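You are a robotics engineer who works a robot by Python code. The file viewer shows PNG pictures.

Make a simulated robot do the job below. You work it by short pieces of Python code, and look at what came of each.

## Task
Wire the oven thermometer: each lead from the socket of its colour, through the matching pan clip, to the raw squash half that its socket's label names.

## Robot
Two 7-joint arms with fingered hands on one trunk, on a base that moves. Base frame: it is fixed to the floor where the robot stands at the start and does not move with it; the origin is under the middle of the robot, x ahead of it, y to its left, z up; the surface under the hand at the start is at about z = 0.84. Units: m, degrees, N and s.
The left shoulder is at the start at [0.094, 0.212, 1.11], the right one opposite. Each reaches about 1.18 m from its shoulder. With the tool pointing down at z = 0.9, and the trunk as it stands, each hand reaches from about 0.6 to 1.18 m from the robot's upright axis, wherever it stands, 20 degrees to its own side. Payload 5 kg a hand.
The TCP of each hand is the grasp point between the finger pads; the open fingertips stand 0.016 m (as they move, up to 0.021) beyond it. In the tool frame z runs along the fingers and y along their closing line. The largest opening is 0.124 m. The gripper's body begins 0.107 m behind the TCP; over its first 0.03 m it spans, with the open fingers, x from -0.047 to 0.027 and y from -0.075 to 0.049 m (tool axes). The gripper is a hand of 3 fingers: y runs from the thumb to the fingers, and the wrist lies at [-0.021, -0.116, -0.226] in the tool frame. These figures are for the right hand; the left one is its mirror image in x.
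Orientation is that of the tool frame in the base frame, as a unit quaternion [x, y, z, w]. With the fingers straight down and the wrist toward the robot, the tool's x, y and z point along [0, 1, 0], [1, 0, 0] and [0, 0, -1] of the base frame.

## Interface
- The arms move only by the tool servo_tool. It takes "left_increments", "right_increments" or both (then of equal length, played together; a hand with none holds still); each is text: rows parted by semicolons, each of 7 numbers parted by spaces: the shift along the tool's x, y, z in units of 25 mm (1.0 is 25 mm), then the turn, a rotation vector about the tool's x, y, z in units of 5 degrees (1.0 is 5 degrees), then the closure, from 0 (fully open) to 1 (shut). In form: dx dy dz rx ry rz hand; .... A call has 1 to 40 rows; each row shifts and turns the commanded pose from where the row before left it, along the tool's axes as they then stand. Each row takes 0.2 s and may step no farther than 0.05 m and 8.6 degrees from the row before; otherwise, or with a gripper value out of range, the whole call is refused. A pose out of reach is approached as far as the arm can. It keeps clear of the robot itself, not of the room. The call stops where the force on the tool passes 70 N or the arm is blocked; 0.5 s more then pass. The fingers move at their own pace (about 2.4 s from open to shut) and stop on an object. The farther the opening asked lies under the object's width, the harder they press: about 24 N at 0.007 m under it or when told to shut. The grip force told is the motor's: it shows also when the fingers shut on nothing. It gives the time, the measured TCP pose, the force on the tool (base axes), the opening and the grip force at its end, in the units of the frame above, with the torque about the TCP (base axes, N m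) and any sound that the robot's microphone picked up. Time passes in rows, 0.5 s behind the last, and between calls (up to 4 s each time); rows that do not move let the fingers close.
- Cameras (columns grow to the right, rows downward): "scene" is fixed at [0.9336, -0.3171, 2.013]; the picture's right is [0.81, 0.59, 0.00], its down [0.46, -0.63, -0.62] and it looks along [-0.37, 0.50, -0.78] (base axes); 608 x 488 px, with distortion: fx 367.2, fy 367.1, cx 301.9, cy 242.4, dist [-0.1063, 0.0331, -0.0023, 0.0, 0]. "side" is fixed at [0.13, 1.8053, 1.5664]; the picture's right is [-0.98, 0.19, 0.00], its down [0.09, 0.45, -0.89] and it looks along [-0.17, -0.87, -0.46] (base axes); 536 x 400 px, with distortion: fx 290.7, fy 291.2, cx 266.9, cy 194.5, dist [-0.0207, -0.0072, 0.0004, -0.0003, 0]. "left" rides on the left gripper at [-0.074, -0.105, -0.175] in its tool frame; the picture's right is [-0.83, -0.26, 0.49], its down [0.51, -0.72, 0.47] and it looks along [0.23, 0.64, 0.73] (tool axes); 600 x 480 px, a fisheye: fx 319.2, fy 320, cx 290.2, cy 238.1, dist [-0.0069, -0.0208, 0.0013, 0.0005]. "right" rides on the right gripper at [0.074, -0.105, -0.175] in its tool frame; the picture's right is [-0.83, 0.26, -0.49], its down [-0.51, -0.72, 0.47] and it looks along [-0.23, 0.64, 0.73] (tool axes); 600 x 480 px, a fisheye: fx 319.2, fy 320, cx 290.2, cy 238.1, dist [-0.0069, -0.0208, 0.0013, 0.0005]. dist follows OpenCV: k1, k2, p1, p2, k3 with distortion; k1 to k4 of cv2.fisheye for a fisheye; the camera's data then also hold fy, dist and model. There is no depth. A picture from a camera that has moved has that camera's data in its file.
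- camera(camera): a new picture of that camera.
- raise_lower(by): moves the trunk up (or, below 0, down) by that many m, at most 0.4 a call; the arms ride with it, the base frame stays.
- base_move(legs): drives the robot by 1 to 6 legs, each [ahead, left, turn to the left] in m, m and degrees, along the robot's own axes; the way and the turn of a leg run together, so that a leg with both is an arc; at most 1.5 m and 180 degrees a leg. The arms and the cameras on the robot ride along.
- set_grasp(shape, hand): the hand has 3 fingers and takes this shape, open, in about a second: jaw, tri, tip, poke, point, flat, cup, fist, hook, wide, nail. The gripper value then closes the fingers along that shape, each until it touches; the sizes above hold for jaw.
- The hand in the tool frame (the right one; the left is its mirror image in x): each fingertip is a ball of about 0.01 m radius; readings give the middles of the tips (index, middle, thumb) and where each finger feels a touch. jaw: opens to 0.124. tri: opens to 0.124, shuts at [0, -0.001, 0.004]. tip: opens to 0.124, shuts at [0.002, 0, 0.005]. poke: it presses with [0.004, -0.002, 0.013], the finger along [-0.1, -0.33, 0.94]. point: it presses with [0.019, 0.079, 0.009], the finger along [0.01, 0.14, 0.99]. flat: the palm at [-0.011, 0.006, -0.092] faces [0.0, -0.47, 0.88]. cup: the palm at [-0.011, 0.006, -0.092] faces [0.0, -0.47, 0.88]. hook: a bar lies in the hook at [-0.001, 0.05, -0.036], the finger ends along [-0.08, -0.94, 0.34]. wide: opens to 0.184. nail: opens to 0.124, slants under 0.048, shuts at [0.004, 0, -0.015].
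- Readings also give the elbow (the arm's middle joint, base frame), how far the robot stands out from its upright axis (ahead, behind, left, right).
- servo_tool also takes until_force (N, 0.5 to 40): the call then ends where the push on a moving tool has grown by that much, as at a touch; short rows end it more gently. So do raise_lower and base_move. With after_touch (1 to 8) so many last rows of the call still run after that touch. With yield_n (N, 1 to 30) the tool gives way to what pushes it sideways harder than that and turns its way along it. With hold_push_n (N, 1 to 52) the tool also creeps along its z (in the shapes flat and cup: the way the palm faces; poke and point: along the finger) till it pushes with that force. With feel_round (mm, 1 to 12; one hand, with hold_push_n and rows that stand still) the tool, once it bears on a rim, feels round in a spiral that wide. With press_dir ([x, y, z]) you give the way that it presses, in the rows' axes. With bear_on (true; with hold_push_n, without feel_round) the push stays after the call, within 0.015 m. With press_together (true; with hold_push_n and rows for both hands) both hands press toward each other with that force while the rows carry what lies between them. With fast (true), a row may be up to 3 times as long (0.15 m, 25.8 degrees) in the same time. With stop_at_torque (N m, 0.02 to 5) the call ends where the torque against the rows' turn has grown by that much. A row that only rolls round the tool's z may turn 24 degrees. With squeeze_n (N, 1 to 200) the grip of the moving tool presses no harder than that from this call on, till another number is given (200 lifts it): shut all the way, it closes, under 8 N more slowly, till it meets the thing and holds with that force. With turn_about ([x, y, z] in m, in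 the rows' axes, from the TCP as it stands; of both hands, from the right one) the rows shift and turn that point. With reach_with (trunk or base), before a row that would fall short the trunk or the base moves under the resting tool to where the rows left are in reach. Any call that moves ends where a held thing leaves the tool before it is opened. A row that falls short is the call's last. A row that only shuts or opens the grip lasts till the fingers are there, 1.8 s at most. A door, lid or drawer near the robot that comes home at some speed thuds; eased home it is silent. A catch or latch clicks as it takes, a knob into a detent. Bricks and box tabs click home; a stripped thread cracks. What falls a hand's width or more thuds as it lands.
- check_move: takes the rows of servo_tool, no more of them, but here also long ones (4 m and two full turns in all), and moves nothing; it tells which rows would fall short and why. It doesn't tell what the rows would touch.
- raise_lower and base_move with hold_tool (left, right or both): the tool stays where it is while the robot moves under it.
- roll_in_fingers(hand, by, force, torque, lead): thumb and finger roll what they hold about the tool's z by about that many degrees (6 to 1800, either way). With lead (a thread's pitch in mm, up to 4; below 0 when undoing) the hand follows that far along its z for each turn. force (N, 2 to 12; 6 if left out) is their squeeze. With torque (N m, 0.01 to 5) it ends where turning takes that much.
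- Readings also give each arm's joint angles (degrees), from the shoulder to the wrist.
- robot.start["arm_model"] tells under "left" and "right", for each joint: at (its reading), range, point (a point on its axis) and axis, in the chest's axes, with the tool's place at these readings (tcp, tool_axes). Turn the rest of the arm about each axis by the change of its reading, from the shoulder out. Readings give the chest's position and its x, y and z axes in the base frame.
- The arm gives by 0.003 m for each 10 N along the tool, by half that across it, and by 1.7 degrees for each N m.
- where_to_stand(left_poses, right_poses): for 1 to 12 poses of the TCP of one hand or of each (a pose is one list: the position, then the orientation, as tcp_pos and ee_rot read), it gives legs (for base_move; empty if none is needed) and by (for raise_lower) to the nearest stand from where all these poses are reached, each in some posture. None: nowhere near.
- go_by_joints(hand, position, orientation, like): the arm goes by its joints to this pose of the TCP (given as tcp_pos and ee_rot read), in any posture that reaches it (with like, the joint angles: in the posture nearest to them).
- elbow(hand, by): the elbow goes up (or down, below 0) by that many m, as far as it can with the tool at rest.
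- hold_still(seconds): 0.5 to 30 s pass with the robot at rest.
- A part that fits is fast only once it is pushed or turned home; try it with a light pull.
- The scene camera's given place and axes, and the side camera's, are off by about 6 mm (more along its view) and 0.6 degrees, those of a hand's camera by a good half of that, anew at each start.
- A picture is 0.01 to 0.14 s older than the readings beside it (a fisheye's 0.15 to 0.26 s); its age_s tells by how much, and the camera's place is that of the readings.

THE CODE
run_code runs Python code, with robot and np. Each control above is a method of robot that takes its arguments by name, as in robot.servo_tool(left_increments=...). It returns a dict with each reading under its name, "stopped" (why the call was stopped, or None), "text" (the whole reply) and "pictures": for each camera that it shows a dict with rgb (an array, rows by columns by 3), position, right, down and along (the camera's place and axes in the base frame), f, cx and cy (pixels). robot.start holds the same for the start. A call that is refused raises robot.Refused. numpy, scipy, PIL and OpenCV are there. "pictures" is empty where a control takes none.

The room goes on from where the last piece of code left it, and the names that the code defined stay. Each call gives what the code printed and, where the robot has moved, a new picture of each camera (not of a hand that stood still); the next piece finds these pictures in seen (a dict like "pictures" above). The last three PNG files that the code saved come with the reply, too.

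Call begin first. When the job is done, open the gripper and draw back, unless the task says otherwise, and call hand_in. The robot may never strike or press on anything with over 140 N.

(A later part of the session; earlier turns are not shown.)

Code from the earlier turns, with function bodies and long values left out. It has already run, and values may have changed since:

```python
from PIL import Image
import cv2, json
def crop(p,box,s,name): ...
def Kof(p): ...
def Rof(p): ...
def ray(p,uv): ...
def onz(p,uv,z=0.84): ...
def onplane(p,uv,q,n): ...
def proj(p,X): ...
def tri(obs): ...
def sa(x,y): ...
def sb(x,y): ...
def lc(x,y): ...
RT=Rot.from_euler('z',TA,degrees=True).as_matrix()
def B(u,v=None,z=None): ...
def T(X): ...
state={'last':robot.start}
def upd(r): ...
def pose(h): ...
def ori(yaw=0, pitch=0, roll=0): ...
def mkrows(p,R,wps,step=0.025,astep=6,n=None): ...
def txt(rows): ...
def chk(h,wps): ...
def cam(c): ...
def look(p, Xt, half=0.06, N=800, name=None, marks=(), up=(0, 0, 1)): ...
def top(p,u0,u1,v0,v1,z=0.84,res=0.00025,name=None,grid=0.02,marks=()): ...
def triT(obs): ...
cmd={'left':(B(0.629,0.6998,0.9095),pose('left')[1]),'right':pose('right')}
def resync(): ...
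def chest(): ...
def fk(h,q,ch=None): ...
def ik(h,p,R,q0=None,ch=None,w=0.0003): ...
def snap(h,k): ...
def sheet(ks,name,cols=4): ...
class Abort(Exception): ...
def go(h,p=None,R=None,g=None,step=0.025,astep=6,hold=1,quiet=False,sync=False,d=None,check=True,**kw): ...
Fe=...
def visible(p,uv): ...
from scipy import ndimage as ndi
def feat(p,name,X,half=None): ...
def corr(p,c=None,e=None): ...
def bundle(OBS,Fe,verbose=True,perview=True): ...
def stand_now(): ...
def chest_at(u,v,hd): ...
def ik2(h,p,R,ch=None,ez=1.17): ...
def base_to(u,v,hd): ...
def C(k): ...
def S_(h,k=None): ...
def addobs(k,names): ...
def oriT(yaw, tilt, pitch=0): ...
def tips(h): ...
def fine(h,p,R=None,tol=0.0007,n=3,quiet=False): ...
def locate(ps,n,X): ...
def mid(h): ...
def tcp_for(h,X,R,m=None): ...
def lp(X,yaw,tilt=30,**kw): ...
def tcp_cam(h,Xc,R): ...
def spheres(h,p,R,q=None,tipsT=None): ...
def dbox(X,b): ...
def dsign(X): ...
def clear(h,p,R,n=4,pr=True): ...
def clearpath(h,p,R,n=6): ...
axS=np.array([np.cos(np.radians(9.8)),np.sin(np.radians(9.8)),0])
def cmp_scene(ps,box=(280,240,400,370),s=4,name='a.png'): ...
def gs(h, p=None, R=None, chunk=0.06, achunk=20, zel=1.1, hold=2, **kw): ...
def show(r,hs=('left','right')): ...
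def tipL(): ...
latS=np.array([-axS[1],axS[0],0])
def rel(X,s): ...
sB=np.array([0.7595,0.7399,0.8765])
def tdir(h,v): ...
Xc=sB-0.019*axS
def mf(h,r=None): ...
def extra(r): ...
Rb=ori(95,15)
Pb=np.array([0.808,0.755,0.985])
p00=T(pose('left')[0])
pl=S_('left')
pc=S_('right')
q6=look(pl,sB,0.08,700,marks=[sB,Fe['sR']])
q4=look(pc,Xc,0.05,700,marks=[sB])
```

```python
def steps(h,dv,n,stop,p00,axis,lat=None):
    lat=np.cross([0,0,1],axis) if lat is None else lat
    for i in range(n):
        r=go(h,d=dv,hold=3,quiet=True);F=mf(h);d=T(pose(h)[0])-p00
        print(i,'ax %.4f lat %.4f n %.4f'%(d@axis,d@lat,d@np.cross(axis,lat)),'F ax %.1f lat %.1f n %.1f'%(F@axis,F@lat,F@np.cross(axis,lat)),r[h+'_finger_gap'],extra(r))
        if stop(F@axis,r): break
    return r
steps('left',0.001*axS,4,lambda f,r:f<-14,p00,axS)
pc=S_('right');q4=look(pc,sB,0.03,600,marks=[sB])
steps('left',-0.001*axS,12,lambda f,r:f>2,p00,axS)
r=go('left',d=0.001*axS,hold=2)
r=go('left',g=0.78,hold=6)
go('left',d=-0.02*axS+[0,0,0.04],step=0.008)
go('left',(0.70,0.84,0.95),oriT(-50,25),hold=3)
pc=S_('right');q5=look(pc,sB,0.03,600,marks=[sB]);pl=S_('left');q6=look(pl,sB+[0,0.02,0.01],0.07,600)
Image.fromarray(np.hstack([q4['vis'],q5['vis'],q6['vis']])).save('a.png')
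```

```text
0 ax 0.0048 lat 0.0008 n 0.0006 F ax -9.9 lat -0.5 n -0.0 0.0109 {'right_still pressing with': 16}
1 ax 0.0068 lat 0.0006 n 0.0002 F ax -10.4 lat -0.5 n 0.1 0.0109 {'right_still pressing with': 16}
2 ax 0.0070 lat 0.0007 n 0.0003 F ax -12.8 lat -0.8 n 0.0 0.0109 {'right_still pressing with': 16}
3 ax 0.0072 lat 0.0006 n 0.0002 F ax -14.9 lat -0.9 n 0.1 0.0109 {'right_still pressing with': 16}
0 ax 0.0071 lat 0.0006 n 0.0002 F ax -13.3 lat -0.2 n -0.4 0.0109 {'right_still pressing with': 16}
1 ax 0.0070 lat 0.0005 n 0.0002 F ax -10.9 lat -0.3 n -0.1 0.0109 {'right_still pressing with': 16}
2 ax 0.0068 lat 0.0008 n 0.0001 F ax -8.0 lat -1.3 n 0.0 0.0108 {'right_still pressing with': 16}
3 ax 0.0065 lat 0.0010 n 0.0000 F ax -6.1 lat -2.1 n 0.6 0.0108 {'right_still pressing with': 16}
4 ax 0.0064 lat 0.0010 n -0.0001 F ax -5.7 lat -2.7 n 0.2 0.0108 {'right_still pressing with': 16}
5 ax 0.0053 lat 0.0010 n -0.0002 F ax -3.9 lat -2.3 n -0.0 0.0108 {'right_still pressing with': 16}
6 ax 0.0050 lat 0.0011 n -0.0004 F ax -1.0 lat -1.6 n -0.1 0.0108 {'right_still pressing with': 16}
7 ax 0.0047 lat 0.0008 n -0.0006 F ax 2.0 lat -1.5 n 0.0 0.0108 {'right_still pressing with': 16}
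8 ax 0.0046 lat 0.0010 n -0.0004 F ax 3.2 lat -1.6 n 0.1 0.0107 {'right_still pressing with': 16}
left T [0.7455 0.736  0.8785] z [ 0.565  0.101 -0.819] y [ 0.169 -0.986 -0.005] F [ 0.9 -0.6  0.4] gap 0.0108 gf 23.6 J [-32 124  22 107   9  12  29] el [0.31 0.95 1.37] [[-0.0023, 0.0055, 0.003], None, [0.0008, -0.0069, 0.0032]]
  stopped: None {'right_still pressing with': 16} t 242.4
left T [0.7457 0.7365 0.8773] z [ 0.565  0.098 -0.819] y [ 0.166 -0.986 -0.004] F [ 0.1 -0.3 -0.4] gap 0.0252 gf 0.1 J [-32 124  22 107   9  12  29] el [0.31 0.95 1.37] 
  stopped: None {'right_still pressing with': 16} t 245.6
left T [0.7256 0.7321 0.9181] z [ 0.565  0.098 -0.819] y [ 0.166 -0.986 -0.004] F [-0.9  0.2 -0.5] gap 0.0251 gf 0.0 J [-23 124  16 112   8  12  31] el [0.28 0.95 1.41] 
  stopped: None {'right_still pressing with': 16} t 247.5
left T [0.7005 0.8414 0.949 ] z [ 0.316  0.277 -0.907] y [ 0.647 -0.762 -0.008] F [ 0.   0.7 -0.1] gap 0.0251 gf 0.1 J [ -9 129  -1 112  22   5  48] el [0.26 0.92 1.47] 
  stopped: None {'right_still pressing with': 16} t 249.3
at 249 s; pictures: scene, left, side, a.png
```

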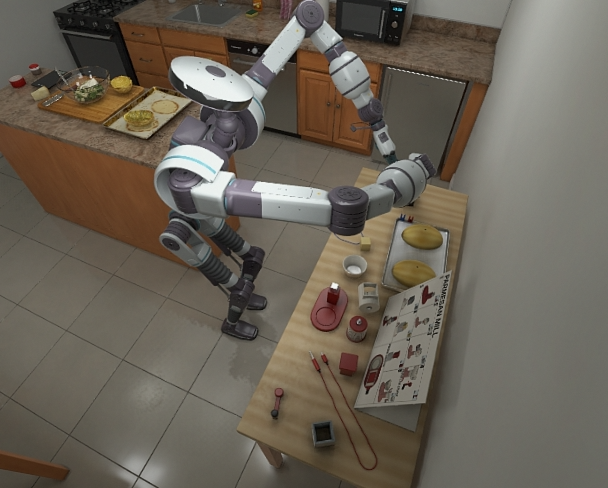

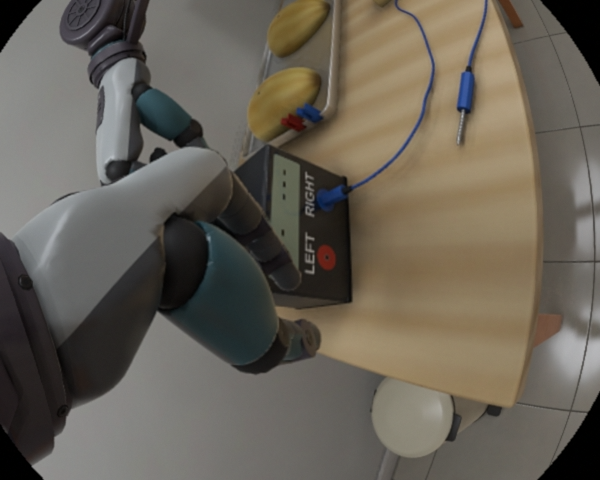

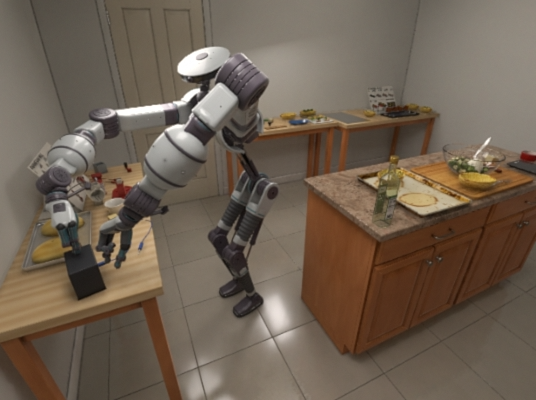

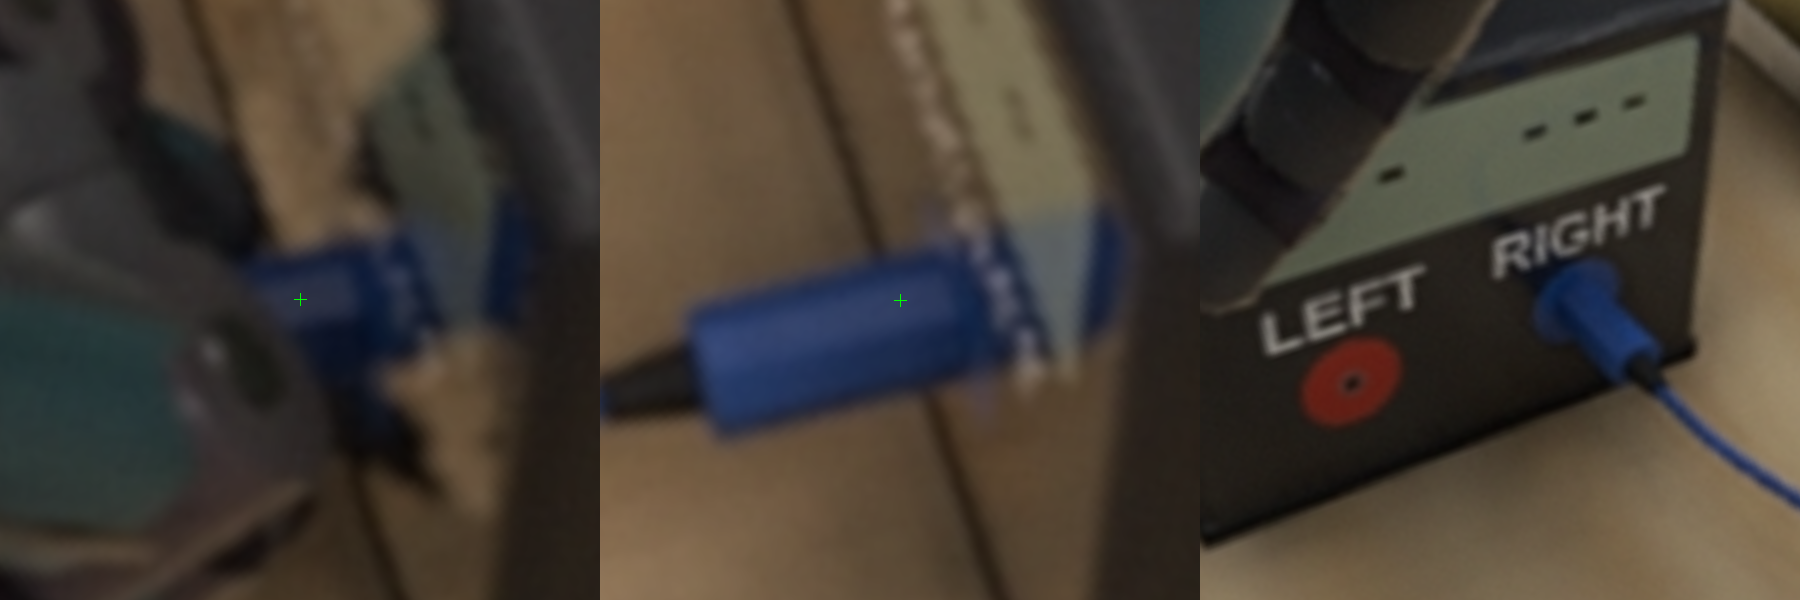

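```python
go('right',d=(0,0,0.04),step=0.008,g=0.9)
go('left',(0.66,0.90,1.03),ori(-30,0),hold=3)
gs('right',(0.78,0.52,1.06),ori(60,0),hold=3);fine('right',(0.78,0.52,1.06),ori(60,0))
pr=S_('right','R6');pl=S_('left')
top(pr,0.55,0.95,0.25,0.80,z=0.843,res=0.0005,grid=0.02,name='a.png');
top(C('L2'),0.78,1.04,0.25,0.66,z=0.862,res=0.0004,grid=0.02,name='b.png');
```

```text
right T [0.8082 0.755  0.9974] z [-0.019  0.25  -0.968] y [-0.086  0.964  0.251] F [ 0.1  0.5 -0.8] gap 0.013 gf 0.0 J [ 120    4 -105   67  133  -33  -44] el [0.67 0.19 1.27] 
left T [0.6593 0.9004 1.0294] z [-0.002 -0.001 -1.   ] y [ 0.869 -0.494 -0.001] F [-0.1 -0.   0.3] gap 0.0251 gf 0.1 J [ -1 141 -16 102  25  30  82] el [0.27 0.86 1.56] 
   (resync; err 0.0132 0.3)
right T [0.7822 0.5193 1.0615] z [ 0.001  0.002 -1.   ] y [0.499 0.867 0.002] F [-0.1 -0.   0. ] gap 0.0131 gf 0.1 J [ 152   20 -130  105   98  -25   32] el [0.61 0.04 1.49] 
right T [0.781  0.5202 1.0608] z [ 0.001 -0.007 -1.   ] y [ 0.501  0.866 -0.005] F [-0.2 -0.1 -0.1] gap 0.0131 gf 0.0 J [ 148   22 -125  105   94  -30   33] el [0.62 0.02 1.47]
at 263 s; pictures: scene, right, left, side, a.png, b.png
```

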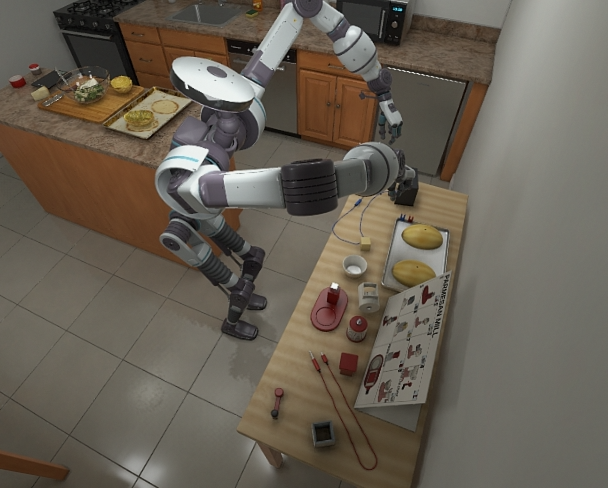

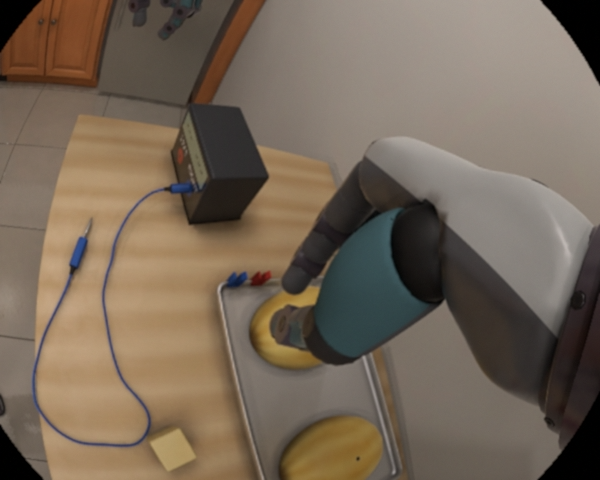

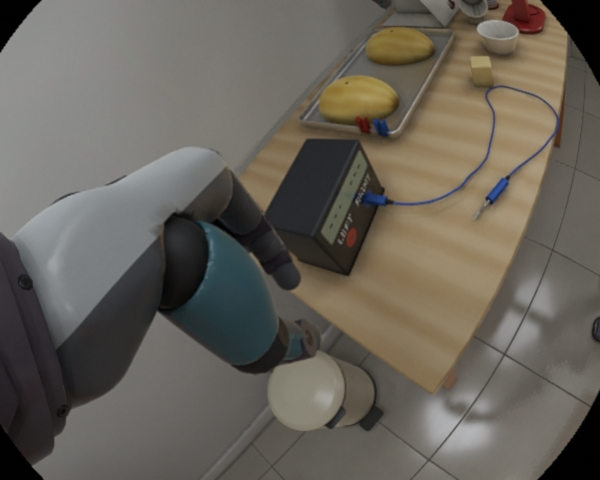

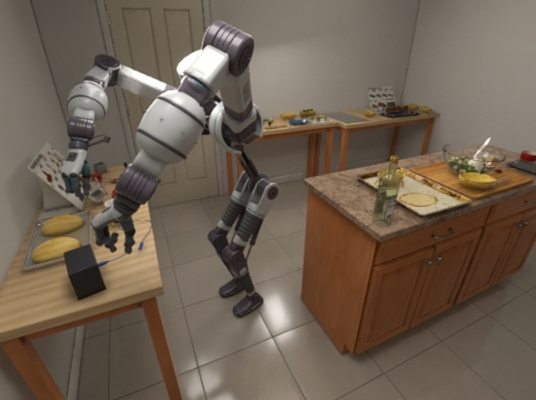

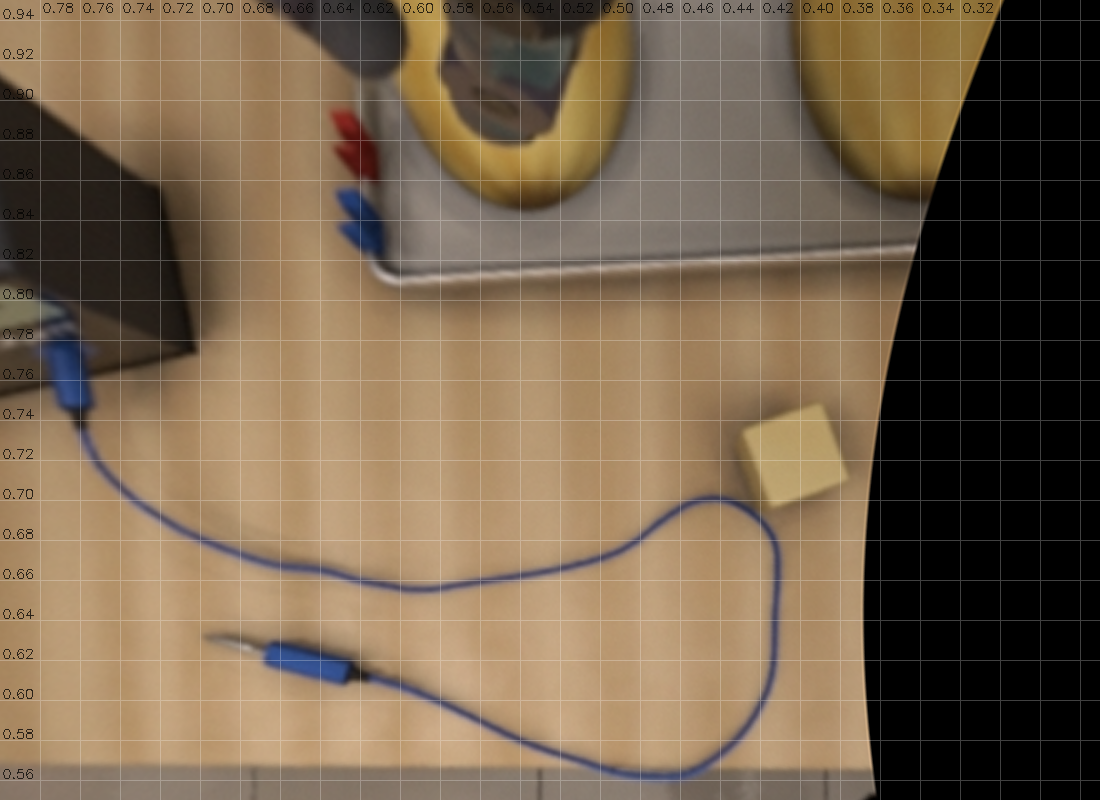

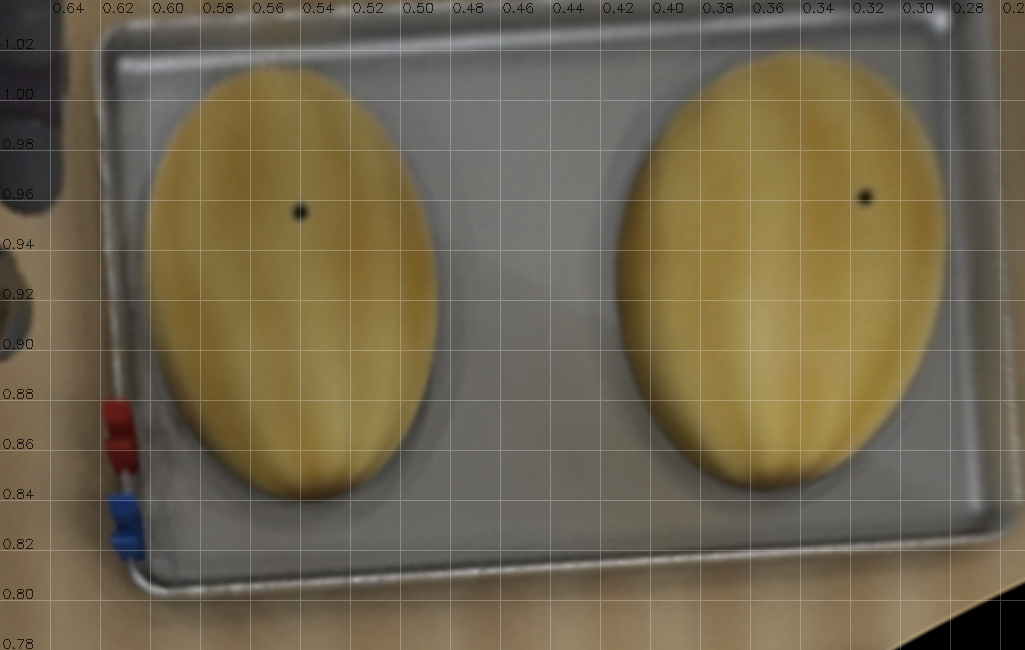

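```python
r=upd(robot.elbow(hand='left',by=-0.2));show(r,('left',));cmd['left']=pose('left')
X0=np.array([0.618,0.644,0.848])
print(locate([pr,pl],'qB',X0))
Rg=oriT(-13,30)
print(clearpath('right',(0.66,0.60,1.0),oriT(20,15)));clear('right',(0.618,0.65,0.89),Rg);clear('right',(0.618,0.65,0.845),Rg)
c=chk('right',[((0.66,0.60,1.0),oriT(20,15)),((0.618,0.65,0.90),Rg),((0.618,0.65,0.845),Rg)])
def Rdown(yaw,lean):
    # right hand, needle (toward tool +x side) vertical; hand leans `lean` deg from vertical; yaw 90: hand comes from the front
    return oriT(yaw,-lean)
print(T(Rdown(80,60)[:,2]));clear('right',(0.933,0.345,0.925),Rdown(80,60))
```

```text
left T [0.6607 0.899  1.0285] z [-0.002  0.004 -1.   ] y [ 0.869 -0.494 -0.003] F [-0.   0.3  0.5] gap 0.0251 gf 0.0 J [  1 106  15 102 -57  43 145] el [0.14 0.98 1.36] 
  on z [0.6193 0.6436 0.8478]
  on z [0.6196 0.6395 0.8478]
(array([0.6193, 0.6419, 0.851 ]), [0.0005, 0.0005])
right [0.66 0.6  1.  ] J [ 139   14 -117  118   55  -55  116] ik 0.000 [('therm', 0.121, 'hand2'), ('table', 0.145, 'hand0'), ('clips', 0.162, 'hand2'), ('pan', 0.171, 'hand0')]
[0.155, 0.156, 0.144, 0.133, 0.125, 0.121]
right [0.618 0.65  0.89 ] J [ 124    1 -118  116   39  -80  164] ik 0.000 [('table', 0.035, 'hand0'), ('therm', 0.114, 'hand2'), ('pan', 0.138, 'hand2'), ('clips', 0.144, 'hand2')]
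right [0.618 0.65  0.845] J [ 119    0 -121  114   34  -80  165] ik 0.000 [('table', -0.01, 'hand0'), ('therm', 0.114, 'hand2'), ('pan', 0.13, 'hand2'), ('clips', 0.142, 'hand6')]
every row is in reach
right fingertips at the last pose, as now bent (base frame): [[0.463, 0.78, 0.841], [0.442, 0.735, 0.887], [0.43, 0.776, 0.841]]
[ 0.8529 -0.1504 -0.5   ]
right [0.933 0.345 0.925] J [ 122   41 -122  111    0  -44   35] ik 0.000 [('sqR', 0.01, 'hand0'), ('bowl', 0.039, 'hand11'), ('pan', 0.049, 'hand0'), ('housing', 0.063, 'hand11')]
at 266 s; pictures: scene, side
```

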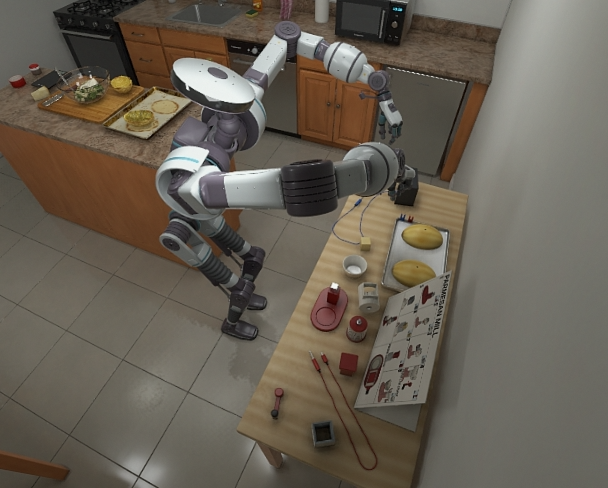

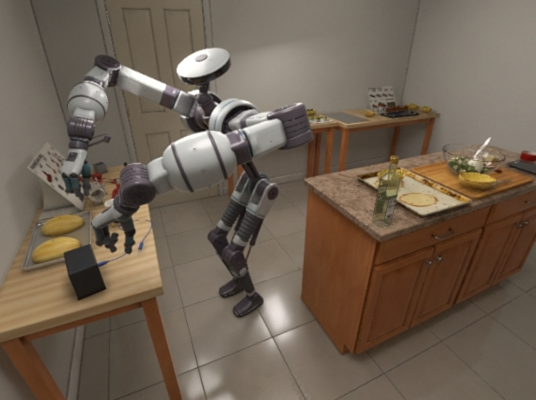

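```python
r=upd(robot.set_grasp(shape='nail',hand='right'))
gs('right',(0.66,0.60,1.0),oriT(20,15),g=0.8)
gs('right',(0.62,0.64,0.92),Rg,hold=3)
print(state['last']['right_fingertips'])
Xq=np.array([0.6193,0.642,0.848])
fine('right',tcp_for('right',Xq+[0,0,0.045],Rg),Rg);print(tips('right'))
pr=S_('right');pl=S_('left')
print(locate([pr,pl],'qB',Xq))
Image.fromarray(np.hstack([top(p,0.58,0.68,0.59,0.71,z=0.848,res=0.00015,grid=0.01) for p in(pr,pl)])).save('a.png')
```

```text
right T [0.6614 0.5985 1.0002] z [-0.088  0.246 -0.965] y [0.94  0.341 0.001] F [-0.1  0.1  0.1] gap 0.0258 gf 0.2 J [ 137   15 -114  118   55  -57  114] el [0.66 0.09 1.39] 
right T [0.6211 0.6393 0.9206] z [ 0.117  0.491 -0.863] y [ 0.974 -0.229  0.002] F [0.5 0.2 0.5] gap 0.026 gf 0.0 J [ 109    9 -103  118   32  -92  148] el [0.68 0.15 1.18] 
[[0.0053, 0.0233, -0.0138], [-0.0136, -0.0051, -0.0566], [0.0034, -0.0236, -0.016]]
right T [0.621  0.6444 0.8771] z [ 0.11   0.489 -0.865] y [ 0.974 -0.228 -0.005] F [-0.  -0.6 -0.3] gap 0.026 gf 0.0 J [ 103    9 -102  116   26  -92  146] el [0.67 0.15 1.13] 
[[0.6433 0.6368 0.8916]
 [0.6071 0.6065 0.9193]
 [0.597  0.6449 0.8928]]
  on z [0.6136 0.6274 0.8478]
  on z [0.62   0.6405 0.8478]
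(array([0.6247, 0.6253, 0.8252]), [0.0006, 0.0006])
at 276 s; pictures: scene, right, side, a.png
```

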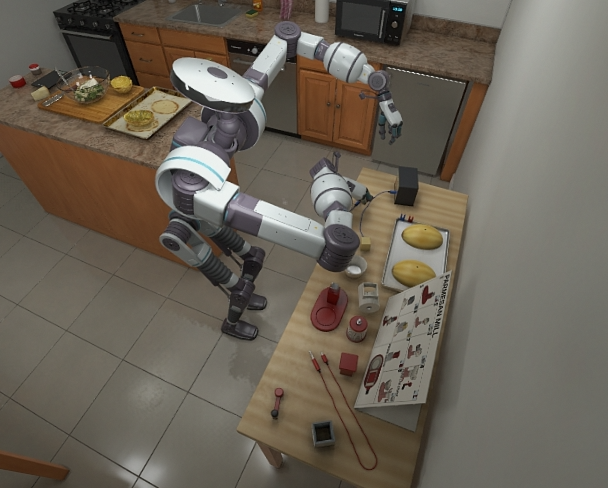

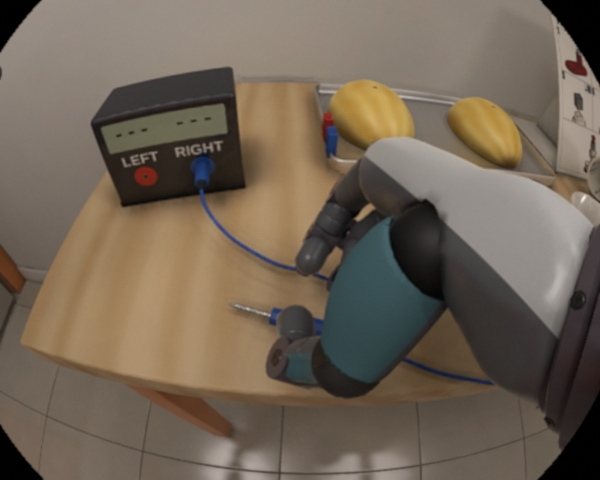

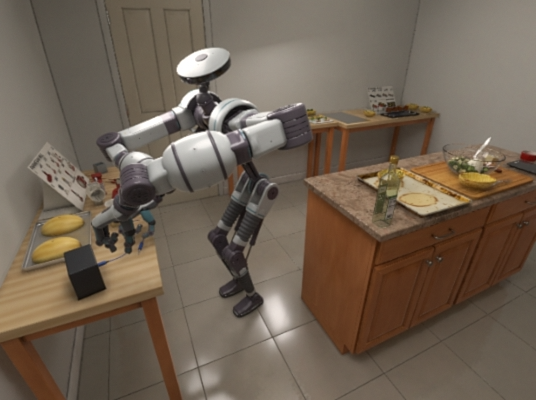

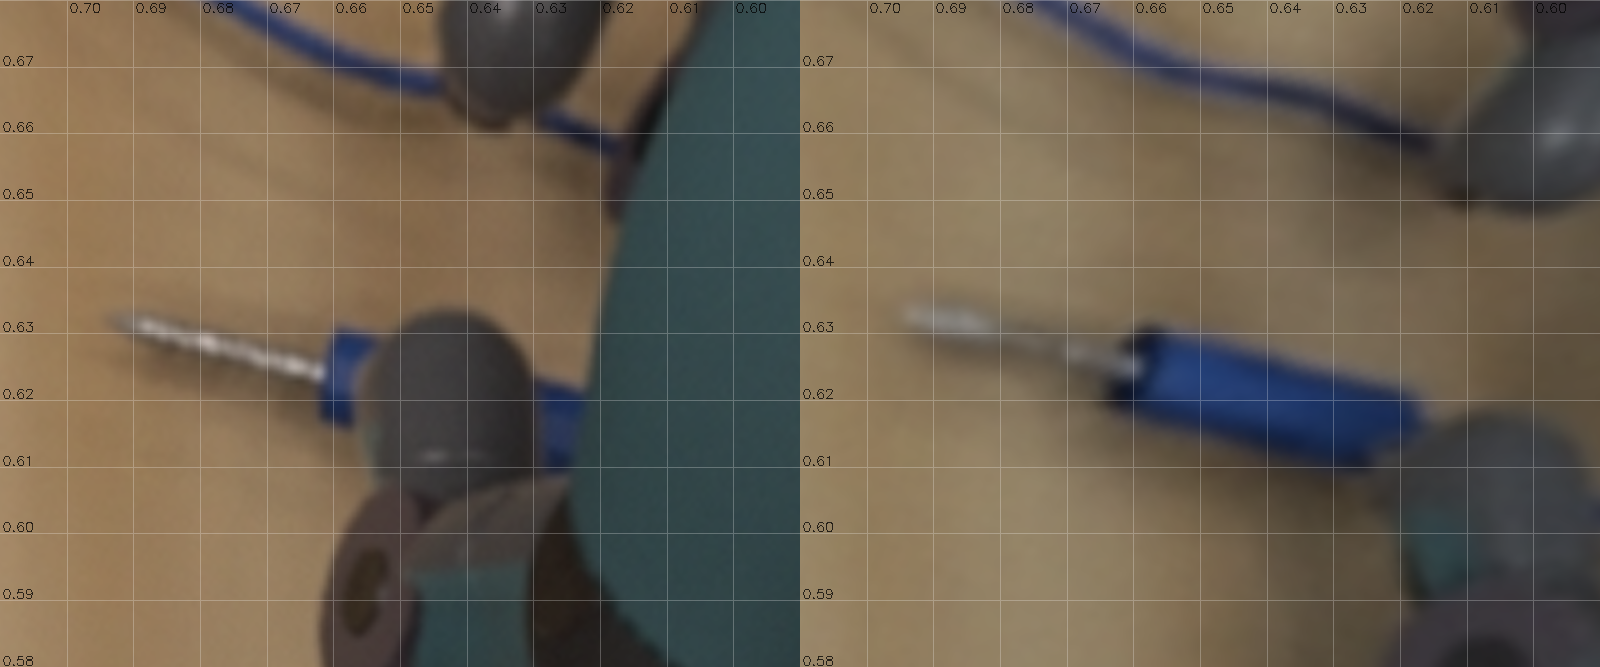

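```python
def nailpick(h,lift=0.012):
    r=go(h,d=(0,0,-0.025),step=0.001,until_force=3);print(tips(h))
    r=go(h,g=1.0,hold=12,squeeze_n=5,hold_push_n=3,press_dir=tdir(h,(0,0,-1)));print(r[h+'_fingertips'],tips(h))
    r=go(h,d=(0,0,lift),step=0.003,hold=4)
    for s in(9,15,24):
        r=go(h,g=1.0,hold=6,squeeze_n=s)
    print(r[h+'_fingertips'],tips(h))
go('right',d=(-0.0012,-0.001,-0.025),step=0.006,hold=2);print(tips('right'))
nailpick('right')
pr=S_('right');pl=S_('left');Xm=tips('right')[[0,2]].mean(0)
Image.fromarray(np.hstack([look(p,Xm+[0,0.01,0],0.045,700)['rgb'] for p in(pr,pl)])).save('a.png')
```

```text
right T [0.6201 0.6444 0.8523] z [ 0.11   0.489 -0.865] y [ 0.974 -0.228 -0.005] F [0.1 0.1 0.2] gap 0.026 gf 0.0 J [ 102    9 -104  115   24  -91  146] el [0.66 0.15 1.12] 
[[0.6423 0.6368 0.8668]
 [0.6062 0.6064 0.8945]
 [0.596  0.6448 0.868 ]]
   (resync; err 0.0092 0.3)
right T [0.62   0.6436 0.8356] z [ 0.11   0.489 -0.865] y [ 0.974 -0.228 -0.005] F [ 0.1 -0.2 -0.2] gap 0.026 gf 0.1 J [  98    9 -103  114   21  -91  144] el [0.66 0.14 1.08] [None, None, [-0.003, -0.021, -0.0058]]
  stopped: stopped in row 19 (right hand): the force on the tool changed by as much as was asked; the commanded pose now lies on the row's line, as far along as the tool got {} t 282.1
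[[0.6422 0.636  0.8501]
 [0.6061 0.6056 0.8778]
 [0.5968 0.6432 0.8511]]
   (resync; err 0.0017 0.0)
right T [0.6193 0.6451 0.8359] z [ 0.11   0.489 -0.865] y [ 0.974 -0.228 -0.005] F [-0.1  0.4  2.9] gap 0.0075 gf 4.6 J [  98    9 -103  114   21  -91  144] el [0.66 0.14 1.08] [[0.0056, 0.0042, -0.0126], None, [0.0009, -0.0098, -0.013]]
[[0.0054, 0.0115, -0.0137], [-0.0121, -0.0036, -0.0678], [0.0039, -0.0175, -0.0166]] [[0.6301 0.6403 0.8504]
 [0.606  0.6025 0.8885]
 [0.6013 0.6442 0.8523]]
right T [0.6192 0.6431 0.8459] z [ 0.11   0.489 -0.865] y [ 0.974 -0.228 -0.005] F [0.1 0.1 0.1] gap 0.0071 gf 3.2 J [  98    9 -102  114   22  -92  143] el [0.65 0.14 1.09] [[0.0037, 0.0036, -0.012], None, [0.0016, -0.0091, -0.0138]]
right T [0.6191 0.6432 0.8459] z [ 0.11   0.489 -0.865] y [ 0.974 -0.228 -0.005] F [-0.2 -0.1 -0.2] gap 0.0067 gf 3.7 J [  98    9 -102  114   22  -92  143] el [0.65 0.14 1.09] [[0.0036, 0.0041, -0.0112], None, [0.0018, -0.0086, -0.014]]
right T [0.6192 0.6431 0.8459] z [ 0.11   0.489 -0.865] y [ 0.974 -0.228 -0.005] F [ 0.  -0.4 -0.1] gap 0.0056 gf 6.7 J [  98    9 -102  114   22  -92  143] el [0.65 0.14 1.09] [[0.0054, 0.0039, -0.0123], None, [0.0016, -0.0082, -0.0137]]
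right T [0.6191 0.6432 0.8458] z [ 0.11   0.489 -0.865] y [ 0.974 -0.228 -0.005] F [-0.1  0.  -0.2] gap 0.005 gf 11.0 J [  98    9 -102  114   22  -92  143] el [0.65 0.14 1.09] [[0.0046, 0.0041, -0.0123], None, [0.0018, -0.0092, -0.0141]]
[[0.0059, 0.011, -0.0139], [-0.0124, -0.0033, -0.0711], [0.0034, -0.0158, -0.0169]] [[0.6295 0.6388 0.8607]
 [0.6056 0.5987 0.9011]
 [0.6025 0.6414 0.8622]]
at 293 s; pictures: scene, right, side, a.png
```

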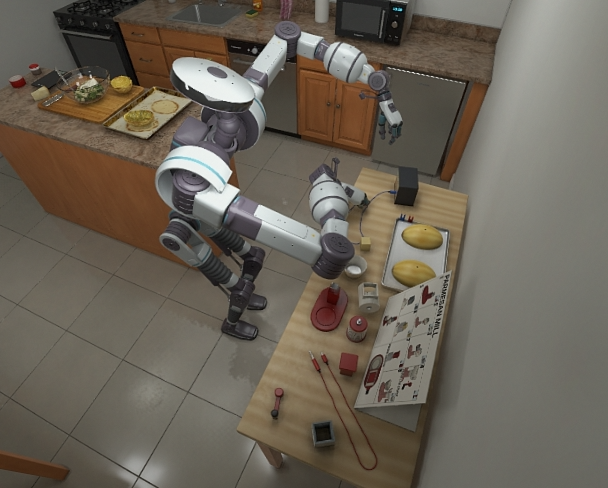

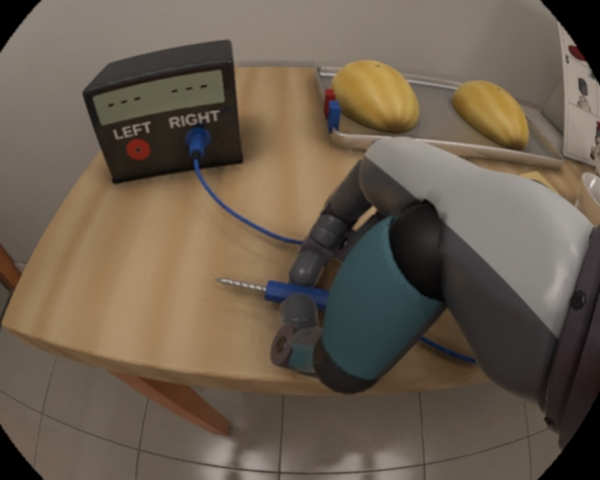

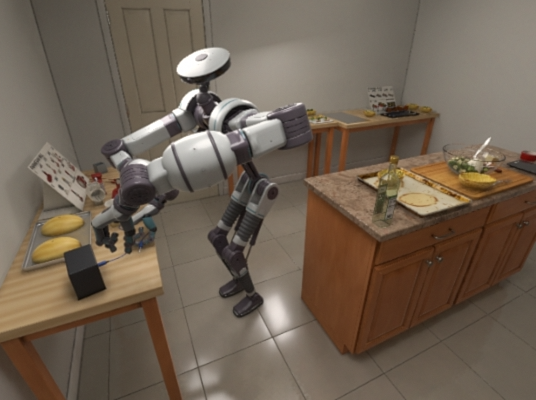

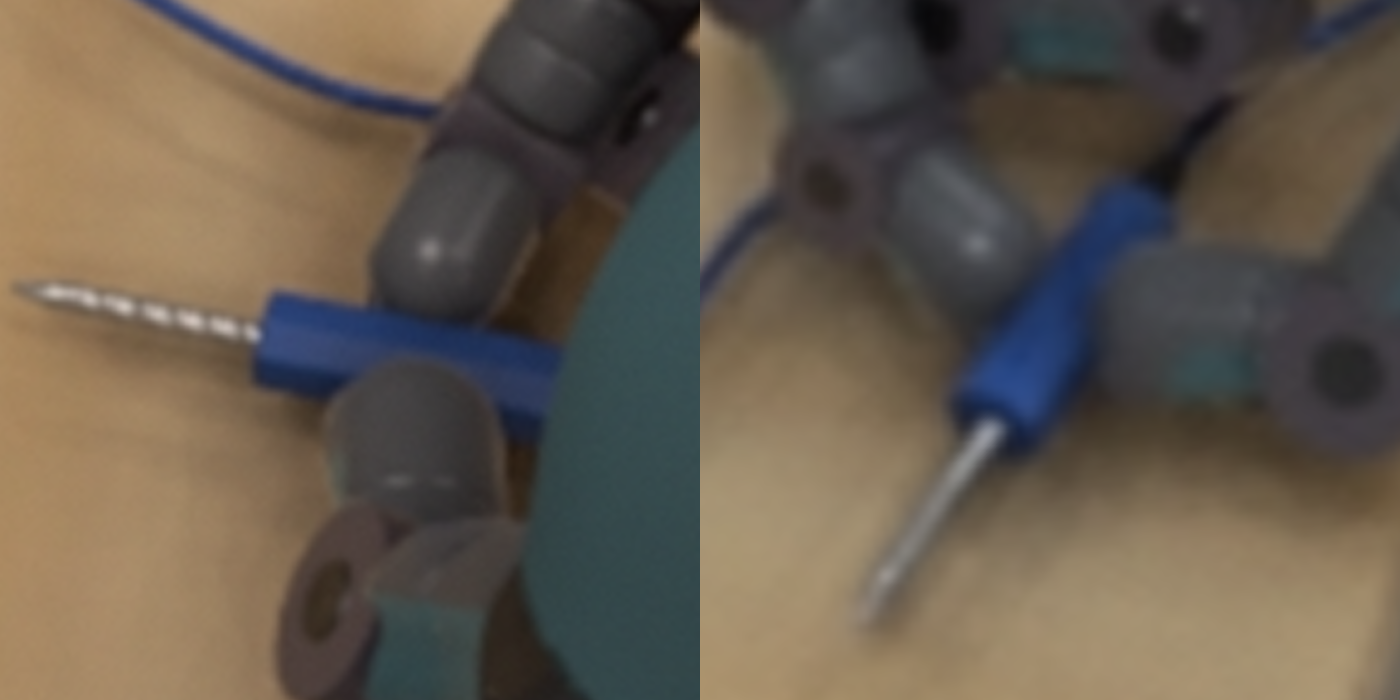

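```python
qa=look(pr,Xm+[0,0.01,0],0.045,700);qb=look(pl,Xm+[0,0.01,0],0.045,700)
nt,e=triT([(qa,(12,288)),(qb,(862-700,628))]);nb,e2=triT([(qa,(260,335)),(qb,(995-700,424))]);print(nt,e,nb,e2,(nt-nb)/np.linalg.norm(nt-nb),np.linalg.norm(nt-nb))
def totool(h,X): p,R=pose(h);return R.T@(B(X)-p)
def toT(h,m): p,R=pose(h);return T(p+R@m)
mN=totool('right',nt);mNb=totool('right',nb);print(mN,mNb)
pickview=pr
gs('right',(0.63,0.62,0.95),oriT(-13,25),step=0.015,astep=4)
gs('right',(0.66,0.58,1.08),oriT(10,-10),step=0.015,astep=4)
pl=S_('left')
```

```text
[0.6246 0.6957 0.8592] [0.0, 0.0] [0.6192 0.6619 0.8591] [0.0002, 0.0002] [0.1588 0.9873 0.0021] 0.03418256991336655
[ 0.0521 -0.0067  0.0147] [ 0.0225 -0.0043 -0.0024]
right T [0.6303 0.6197 0.9486] z [ 0.101  0.41  -0.906] y [ 0.973 -0.229  0.004] F [-0.1 -0.4 -0.2] gap 0.005 gf 11.0 J [106  11 -94 119  35 -99 138] el [0.68 0.13 1.15] [[0.0039, 0.0042, -0.012], None, [0.003, -0.0093, -0.0143]]
right T [0.6603 0.5797 1.0786] z [ 0.033 -0.174 -0.984] y [0.985 0.174 0.002] F [-0.4  0.4 -0. ] gap 0.0046 gf 10.9 J [ 127    8  -92  110   64 -102   96] el [0.67 0.16 1.33] [[0.0044, 0.003, -0.0105], None, [0.0031, -0.0087, -0.0131]]
at 299 s; pictures: scene, right, side
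```

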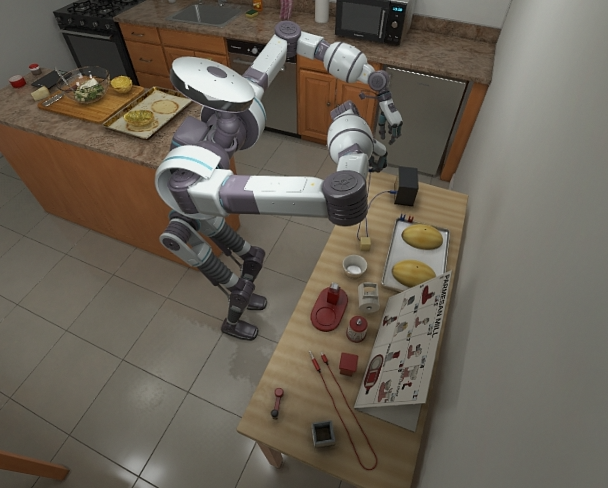

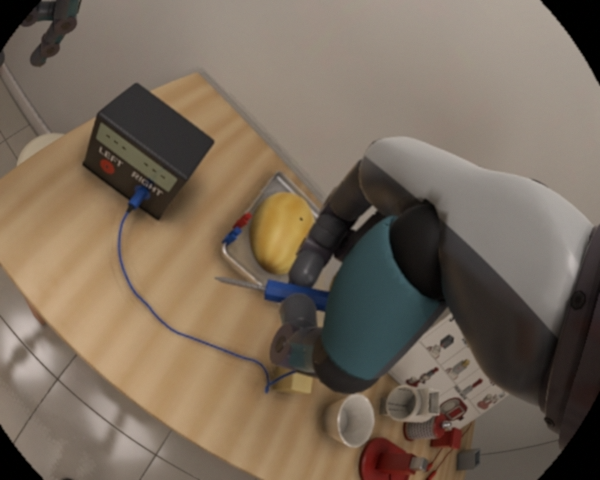

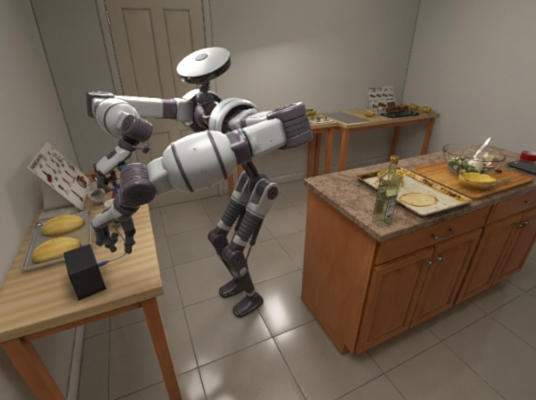

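```python
gs('right',(0.72,0.58,1.20),oriT(45,-40),step=0.015,astep=4)
gs('right',(0.82,0.52,1.22),oriT(75,-58),step=0.015,astep=4)
pl=S_('left');look(pl,(0.78,0.55,1.0),0.25,900,'a.png');
```

```text
right T [0.7173 0.5817 1.2002] z [ 0.462 -0.456 -0.76 ] y [0.707 0.707 0.006] F [-0.  0. -0.] gap 0.0046 gf 10.7 J [141   6 -96 106  61 -94  50] el [0.64 0.16 1.44] [[0.005, 0.004, -0.0125], None, [0.0026, -0.0091, -0.0129]]
right T [0.8203 0.5206 1.2191] z [ 0.823 -0.22  -0.524] y [ 0.255  0.967 -0.004] F [ 0.2 -0.  -0.2] gap 0.0049 gf 10.2 J [ 142   24 -103  116   42  -68   24] el [0.64 0.02 1.43] [[0.005, 0.0042, -0.0113], None, [0.0029, -0.0096, -0.0124]]
at 307 s; pictures: scene, right, side, a.png
```

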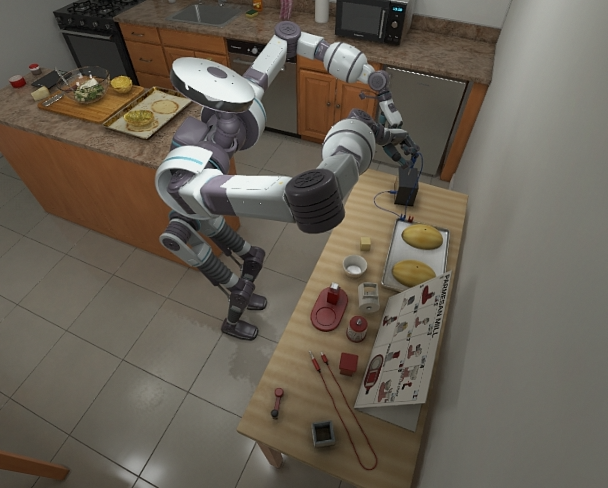

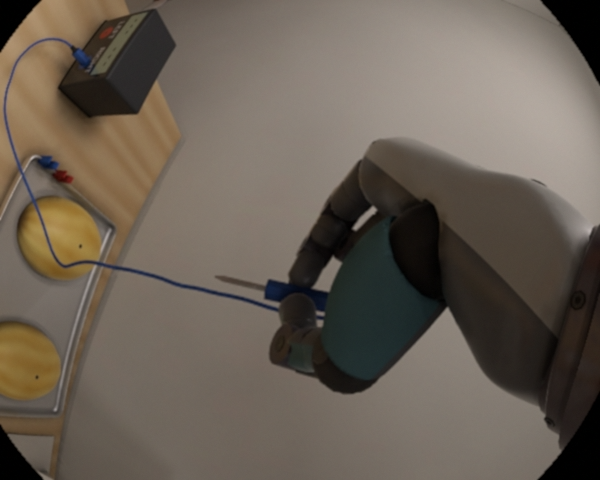

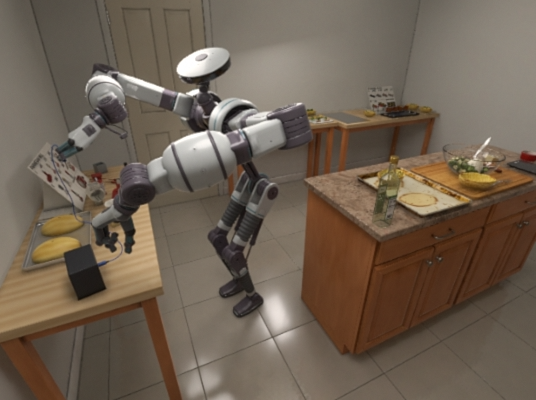

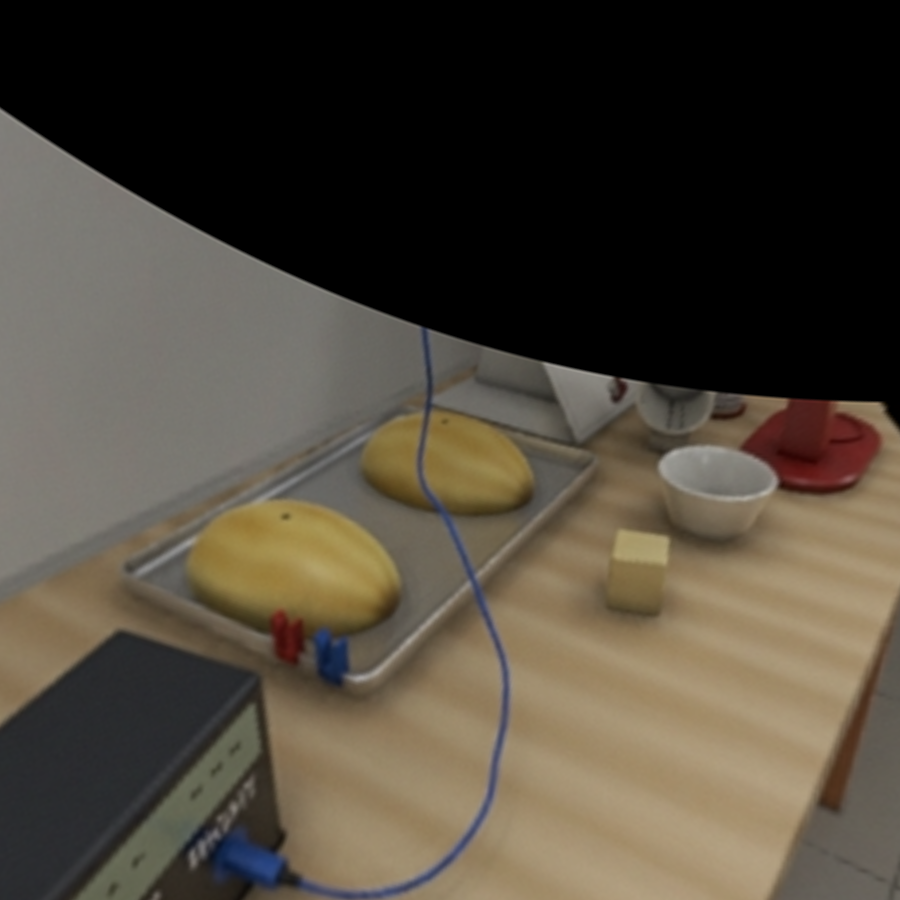

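```python
from scipy.spatial import cKDTree
def colmask(p,col):
    im=p['rgb'].astype(float);im=ndi.gaussian_filter(im,(0.6,0.6,0));s=im.sum(2)+20
    if col=='b': d=(im[...,2]-0.35*im[...,0]-0.65*im[...,1])/s
    else: d=(im[...,0]-1.0*im[...,1]-0.0*im[...,2])/s-0.6*np.maximum(im[...,1]-im[...,2],0)/s
    return d
def ridge(p,col):
    d=colmask(p,col);d=d-ndi.grey_opening(d,size=(9,9))
    return d
def fitcable(ps,col,init,n=60,iters=(6,3,1.5),fix0=True,wb=1.0,thr=0.035):
    init=np.array(init,float);s=np.r_[0,np.cumsum(np.linalg.norm(np.diff(init,axis=0),axis=1))]
    X=np.array([np.interp(np.linspace(0,s[-1],n),s,init[:,k]) for k in range(3)]).T
    pts=[]
    for p in ps:
        d=ridge(p,col);yy,xx=np.nonzero(d>thr);pts.append((np.c_[xx,yy].astype(float),d[yy,xx]))
    trees=[cKDTree(a) for a,_ in pts]
    for rad in [25,18,12,8,6,4,4,3]:
        A=[];b=[]
        for p,(a,w),tr in zip(ps,pts,trees):
            uv=proj(p,X@RT.T);tg=np.gradient(uv,axis=0);tg/=np.linalg.norm(tg,axis=1)[:,None]+1e-9;nn=np.c_[-tg[:,1],tg[:,0]]
            J=np.stack([(proj(p,(X+e*1e-4)@RT.T)-uv)/1e-4 for e in np.eye(3)],-1)
            for i in range(n):
                if 'hand' in p and not visible(p,uv[i]): continue
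                dd,j=tr.query(uv[i])
                if dd>rad: continue
                idx=tr.query_ball_point(a[j],3.5);c=(a[idx]*w[idx,None]).sum(0)/w[idx].sum()
                row=np.zeros(3*n);row[3*i:3*i+3]=nn[i]@J[i];A.append(row);b.append(nn[i]@(c-uv[i]))
        ds=np.linalg.norm(np.diff(X,axis=0),axis=1).mean()
        D2=np.kron(np.diff(np.eye(n),3,axis=0),np.eye(3))*wb*(1000 if rad<10 else 4000)
        A=np.vstack([np.array(A),D2,np.eye(3*n)*30,np.eye(3*n)[:3]*(3000 if fix0 else 0)]);b=np.r_[b,-D2@X.ravel(),np.zeros(3*n+3)]
        X=X+np.linalg.lstsq(A,b,rcond=None)[0].reshape(n,3)
        s=np.r_[0,np.cumsum(np.linalg.norm(np.diff(X,axis=0),axis=1))];X=np.array([np.interp(np.linspace(0,s[-1],n),s,X[:,k]) for k in range(3)]).T
    return X,np.linspace(0,s[-1],n)
def overlay(ps,X,name,sc=1.5):
    ims=[]
    for p in ps:
        im=cv2.resize(p['rgb'][:480,:600],None,fx=sc,fy=sc,interpolation=cv2.INTER_CUBIC)
        for x,y in proj(p,X@RT.T): cv2.circle(im,(int(round((x+.5)*sc-.5)),int(round((y+.5)*sc-.5))),1,(0,255,0),-1)
        ims.append(im)
    Image.fromarray(np.hstack(ims)).save(name)
go('left',(0.72,0.80,1.05),ori(-15,15),hold=3)
pl=S_('left');pr=S_('right')
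Image.fromarray(np.hstack([cv2.resize(p['rgb'],None,fx=1.5,fy=1.5,interpolation=cv2.INTER_CUBIC) for p in(pl,pr)])).save('a.png')
cl=np.array([0.846,0.612,0.875])
qs=[look(C(k),cl,0.035,600) for k in('f','R1','R2')]
Image.fromarray(np.hstack([q['rgb'] for q in qs])).save('b.png')
```

```text
left T [0.7188 0.7988 1.0492] z [ 0.248 -0.07  -0.966] y [ 0.932 -0.256  0.258] F [ 0.3 -0.1  0.1] gap 0.0251 gf 0.0 J [  4 126  -1 116 -61   2 174] el [0.2  0.93 1.49]
at 309 s; pictures: scene, left, side, a.png, b.png
```

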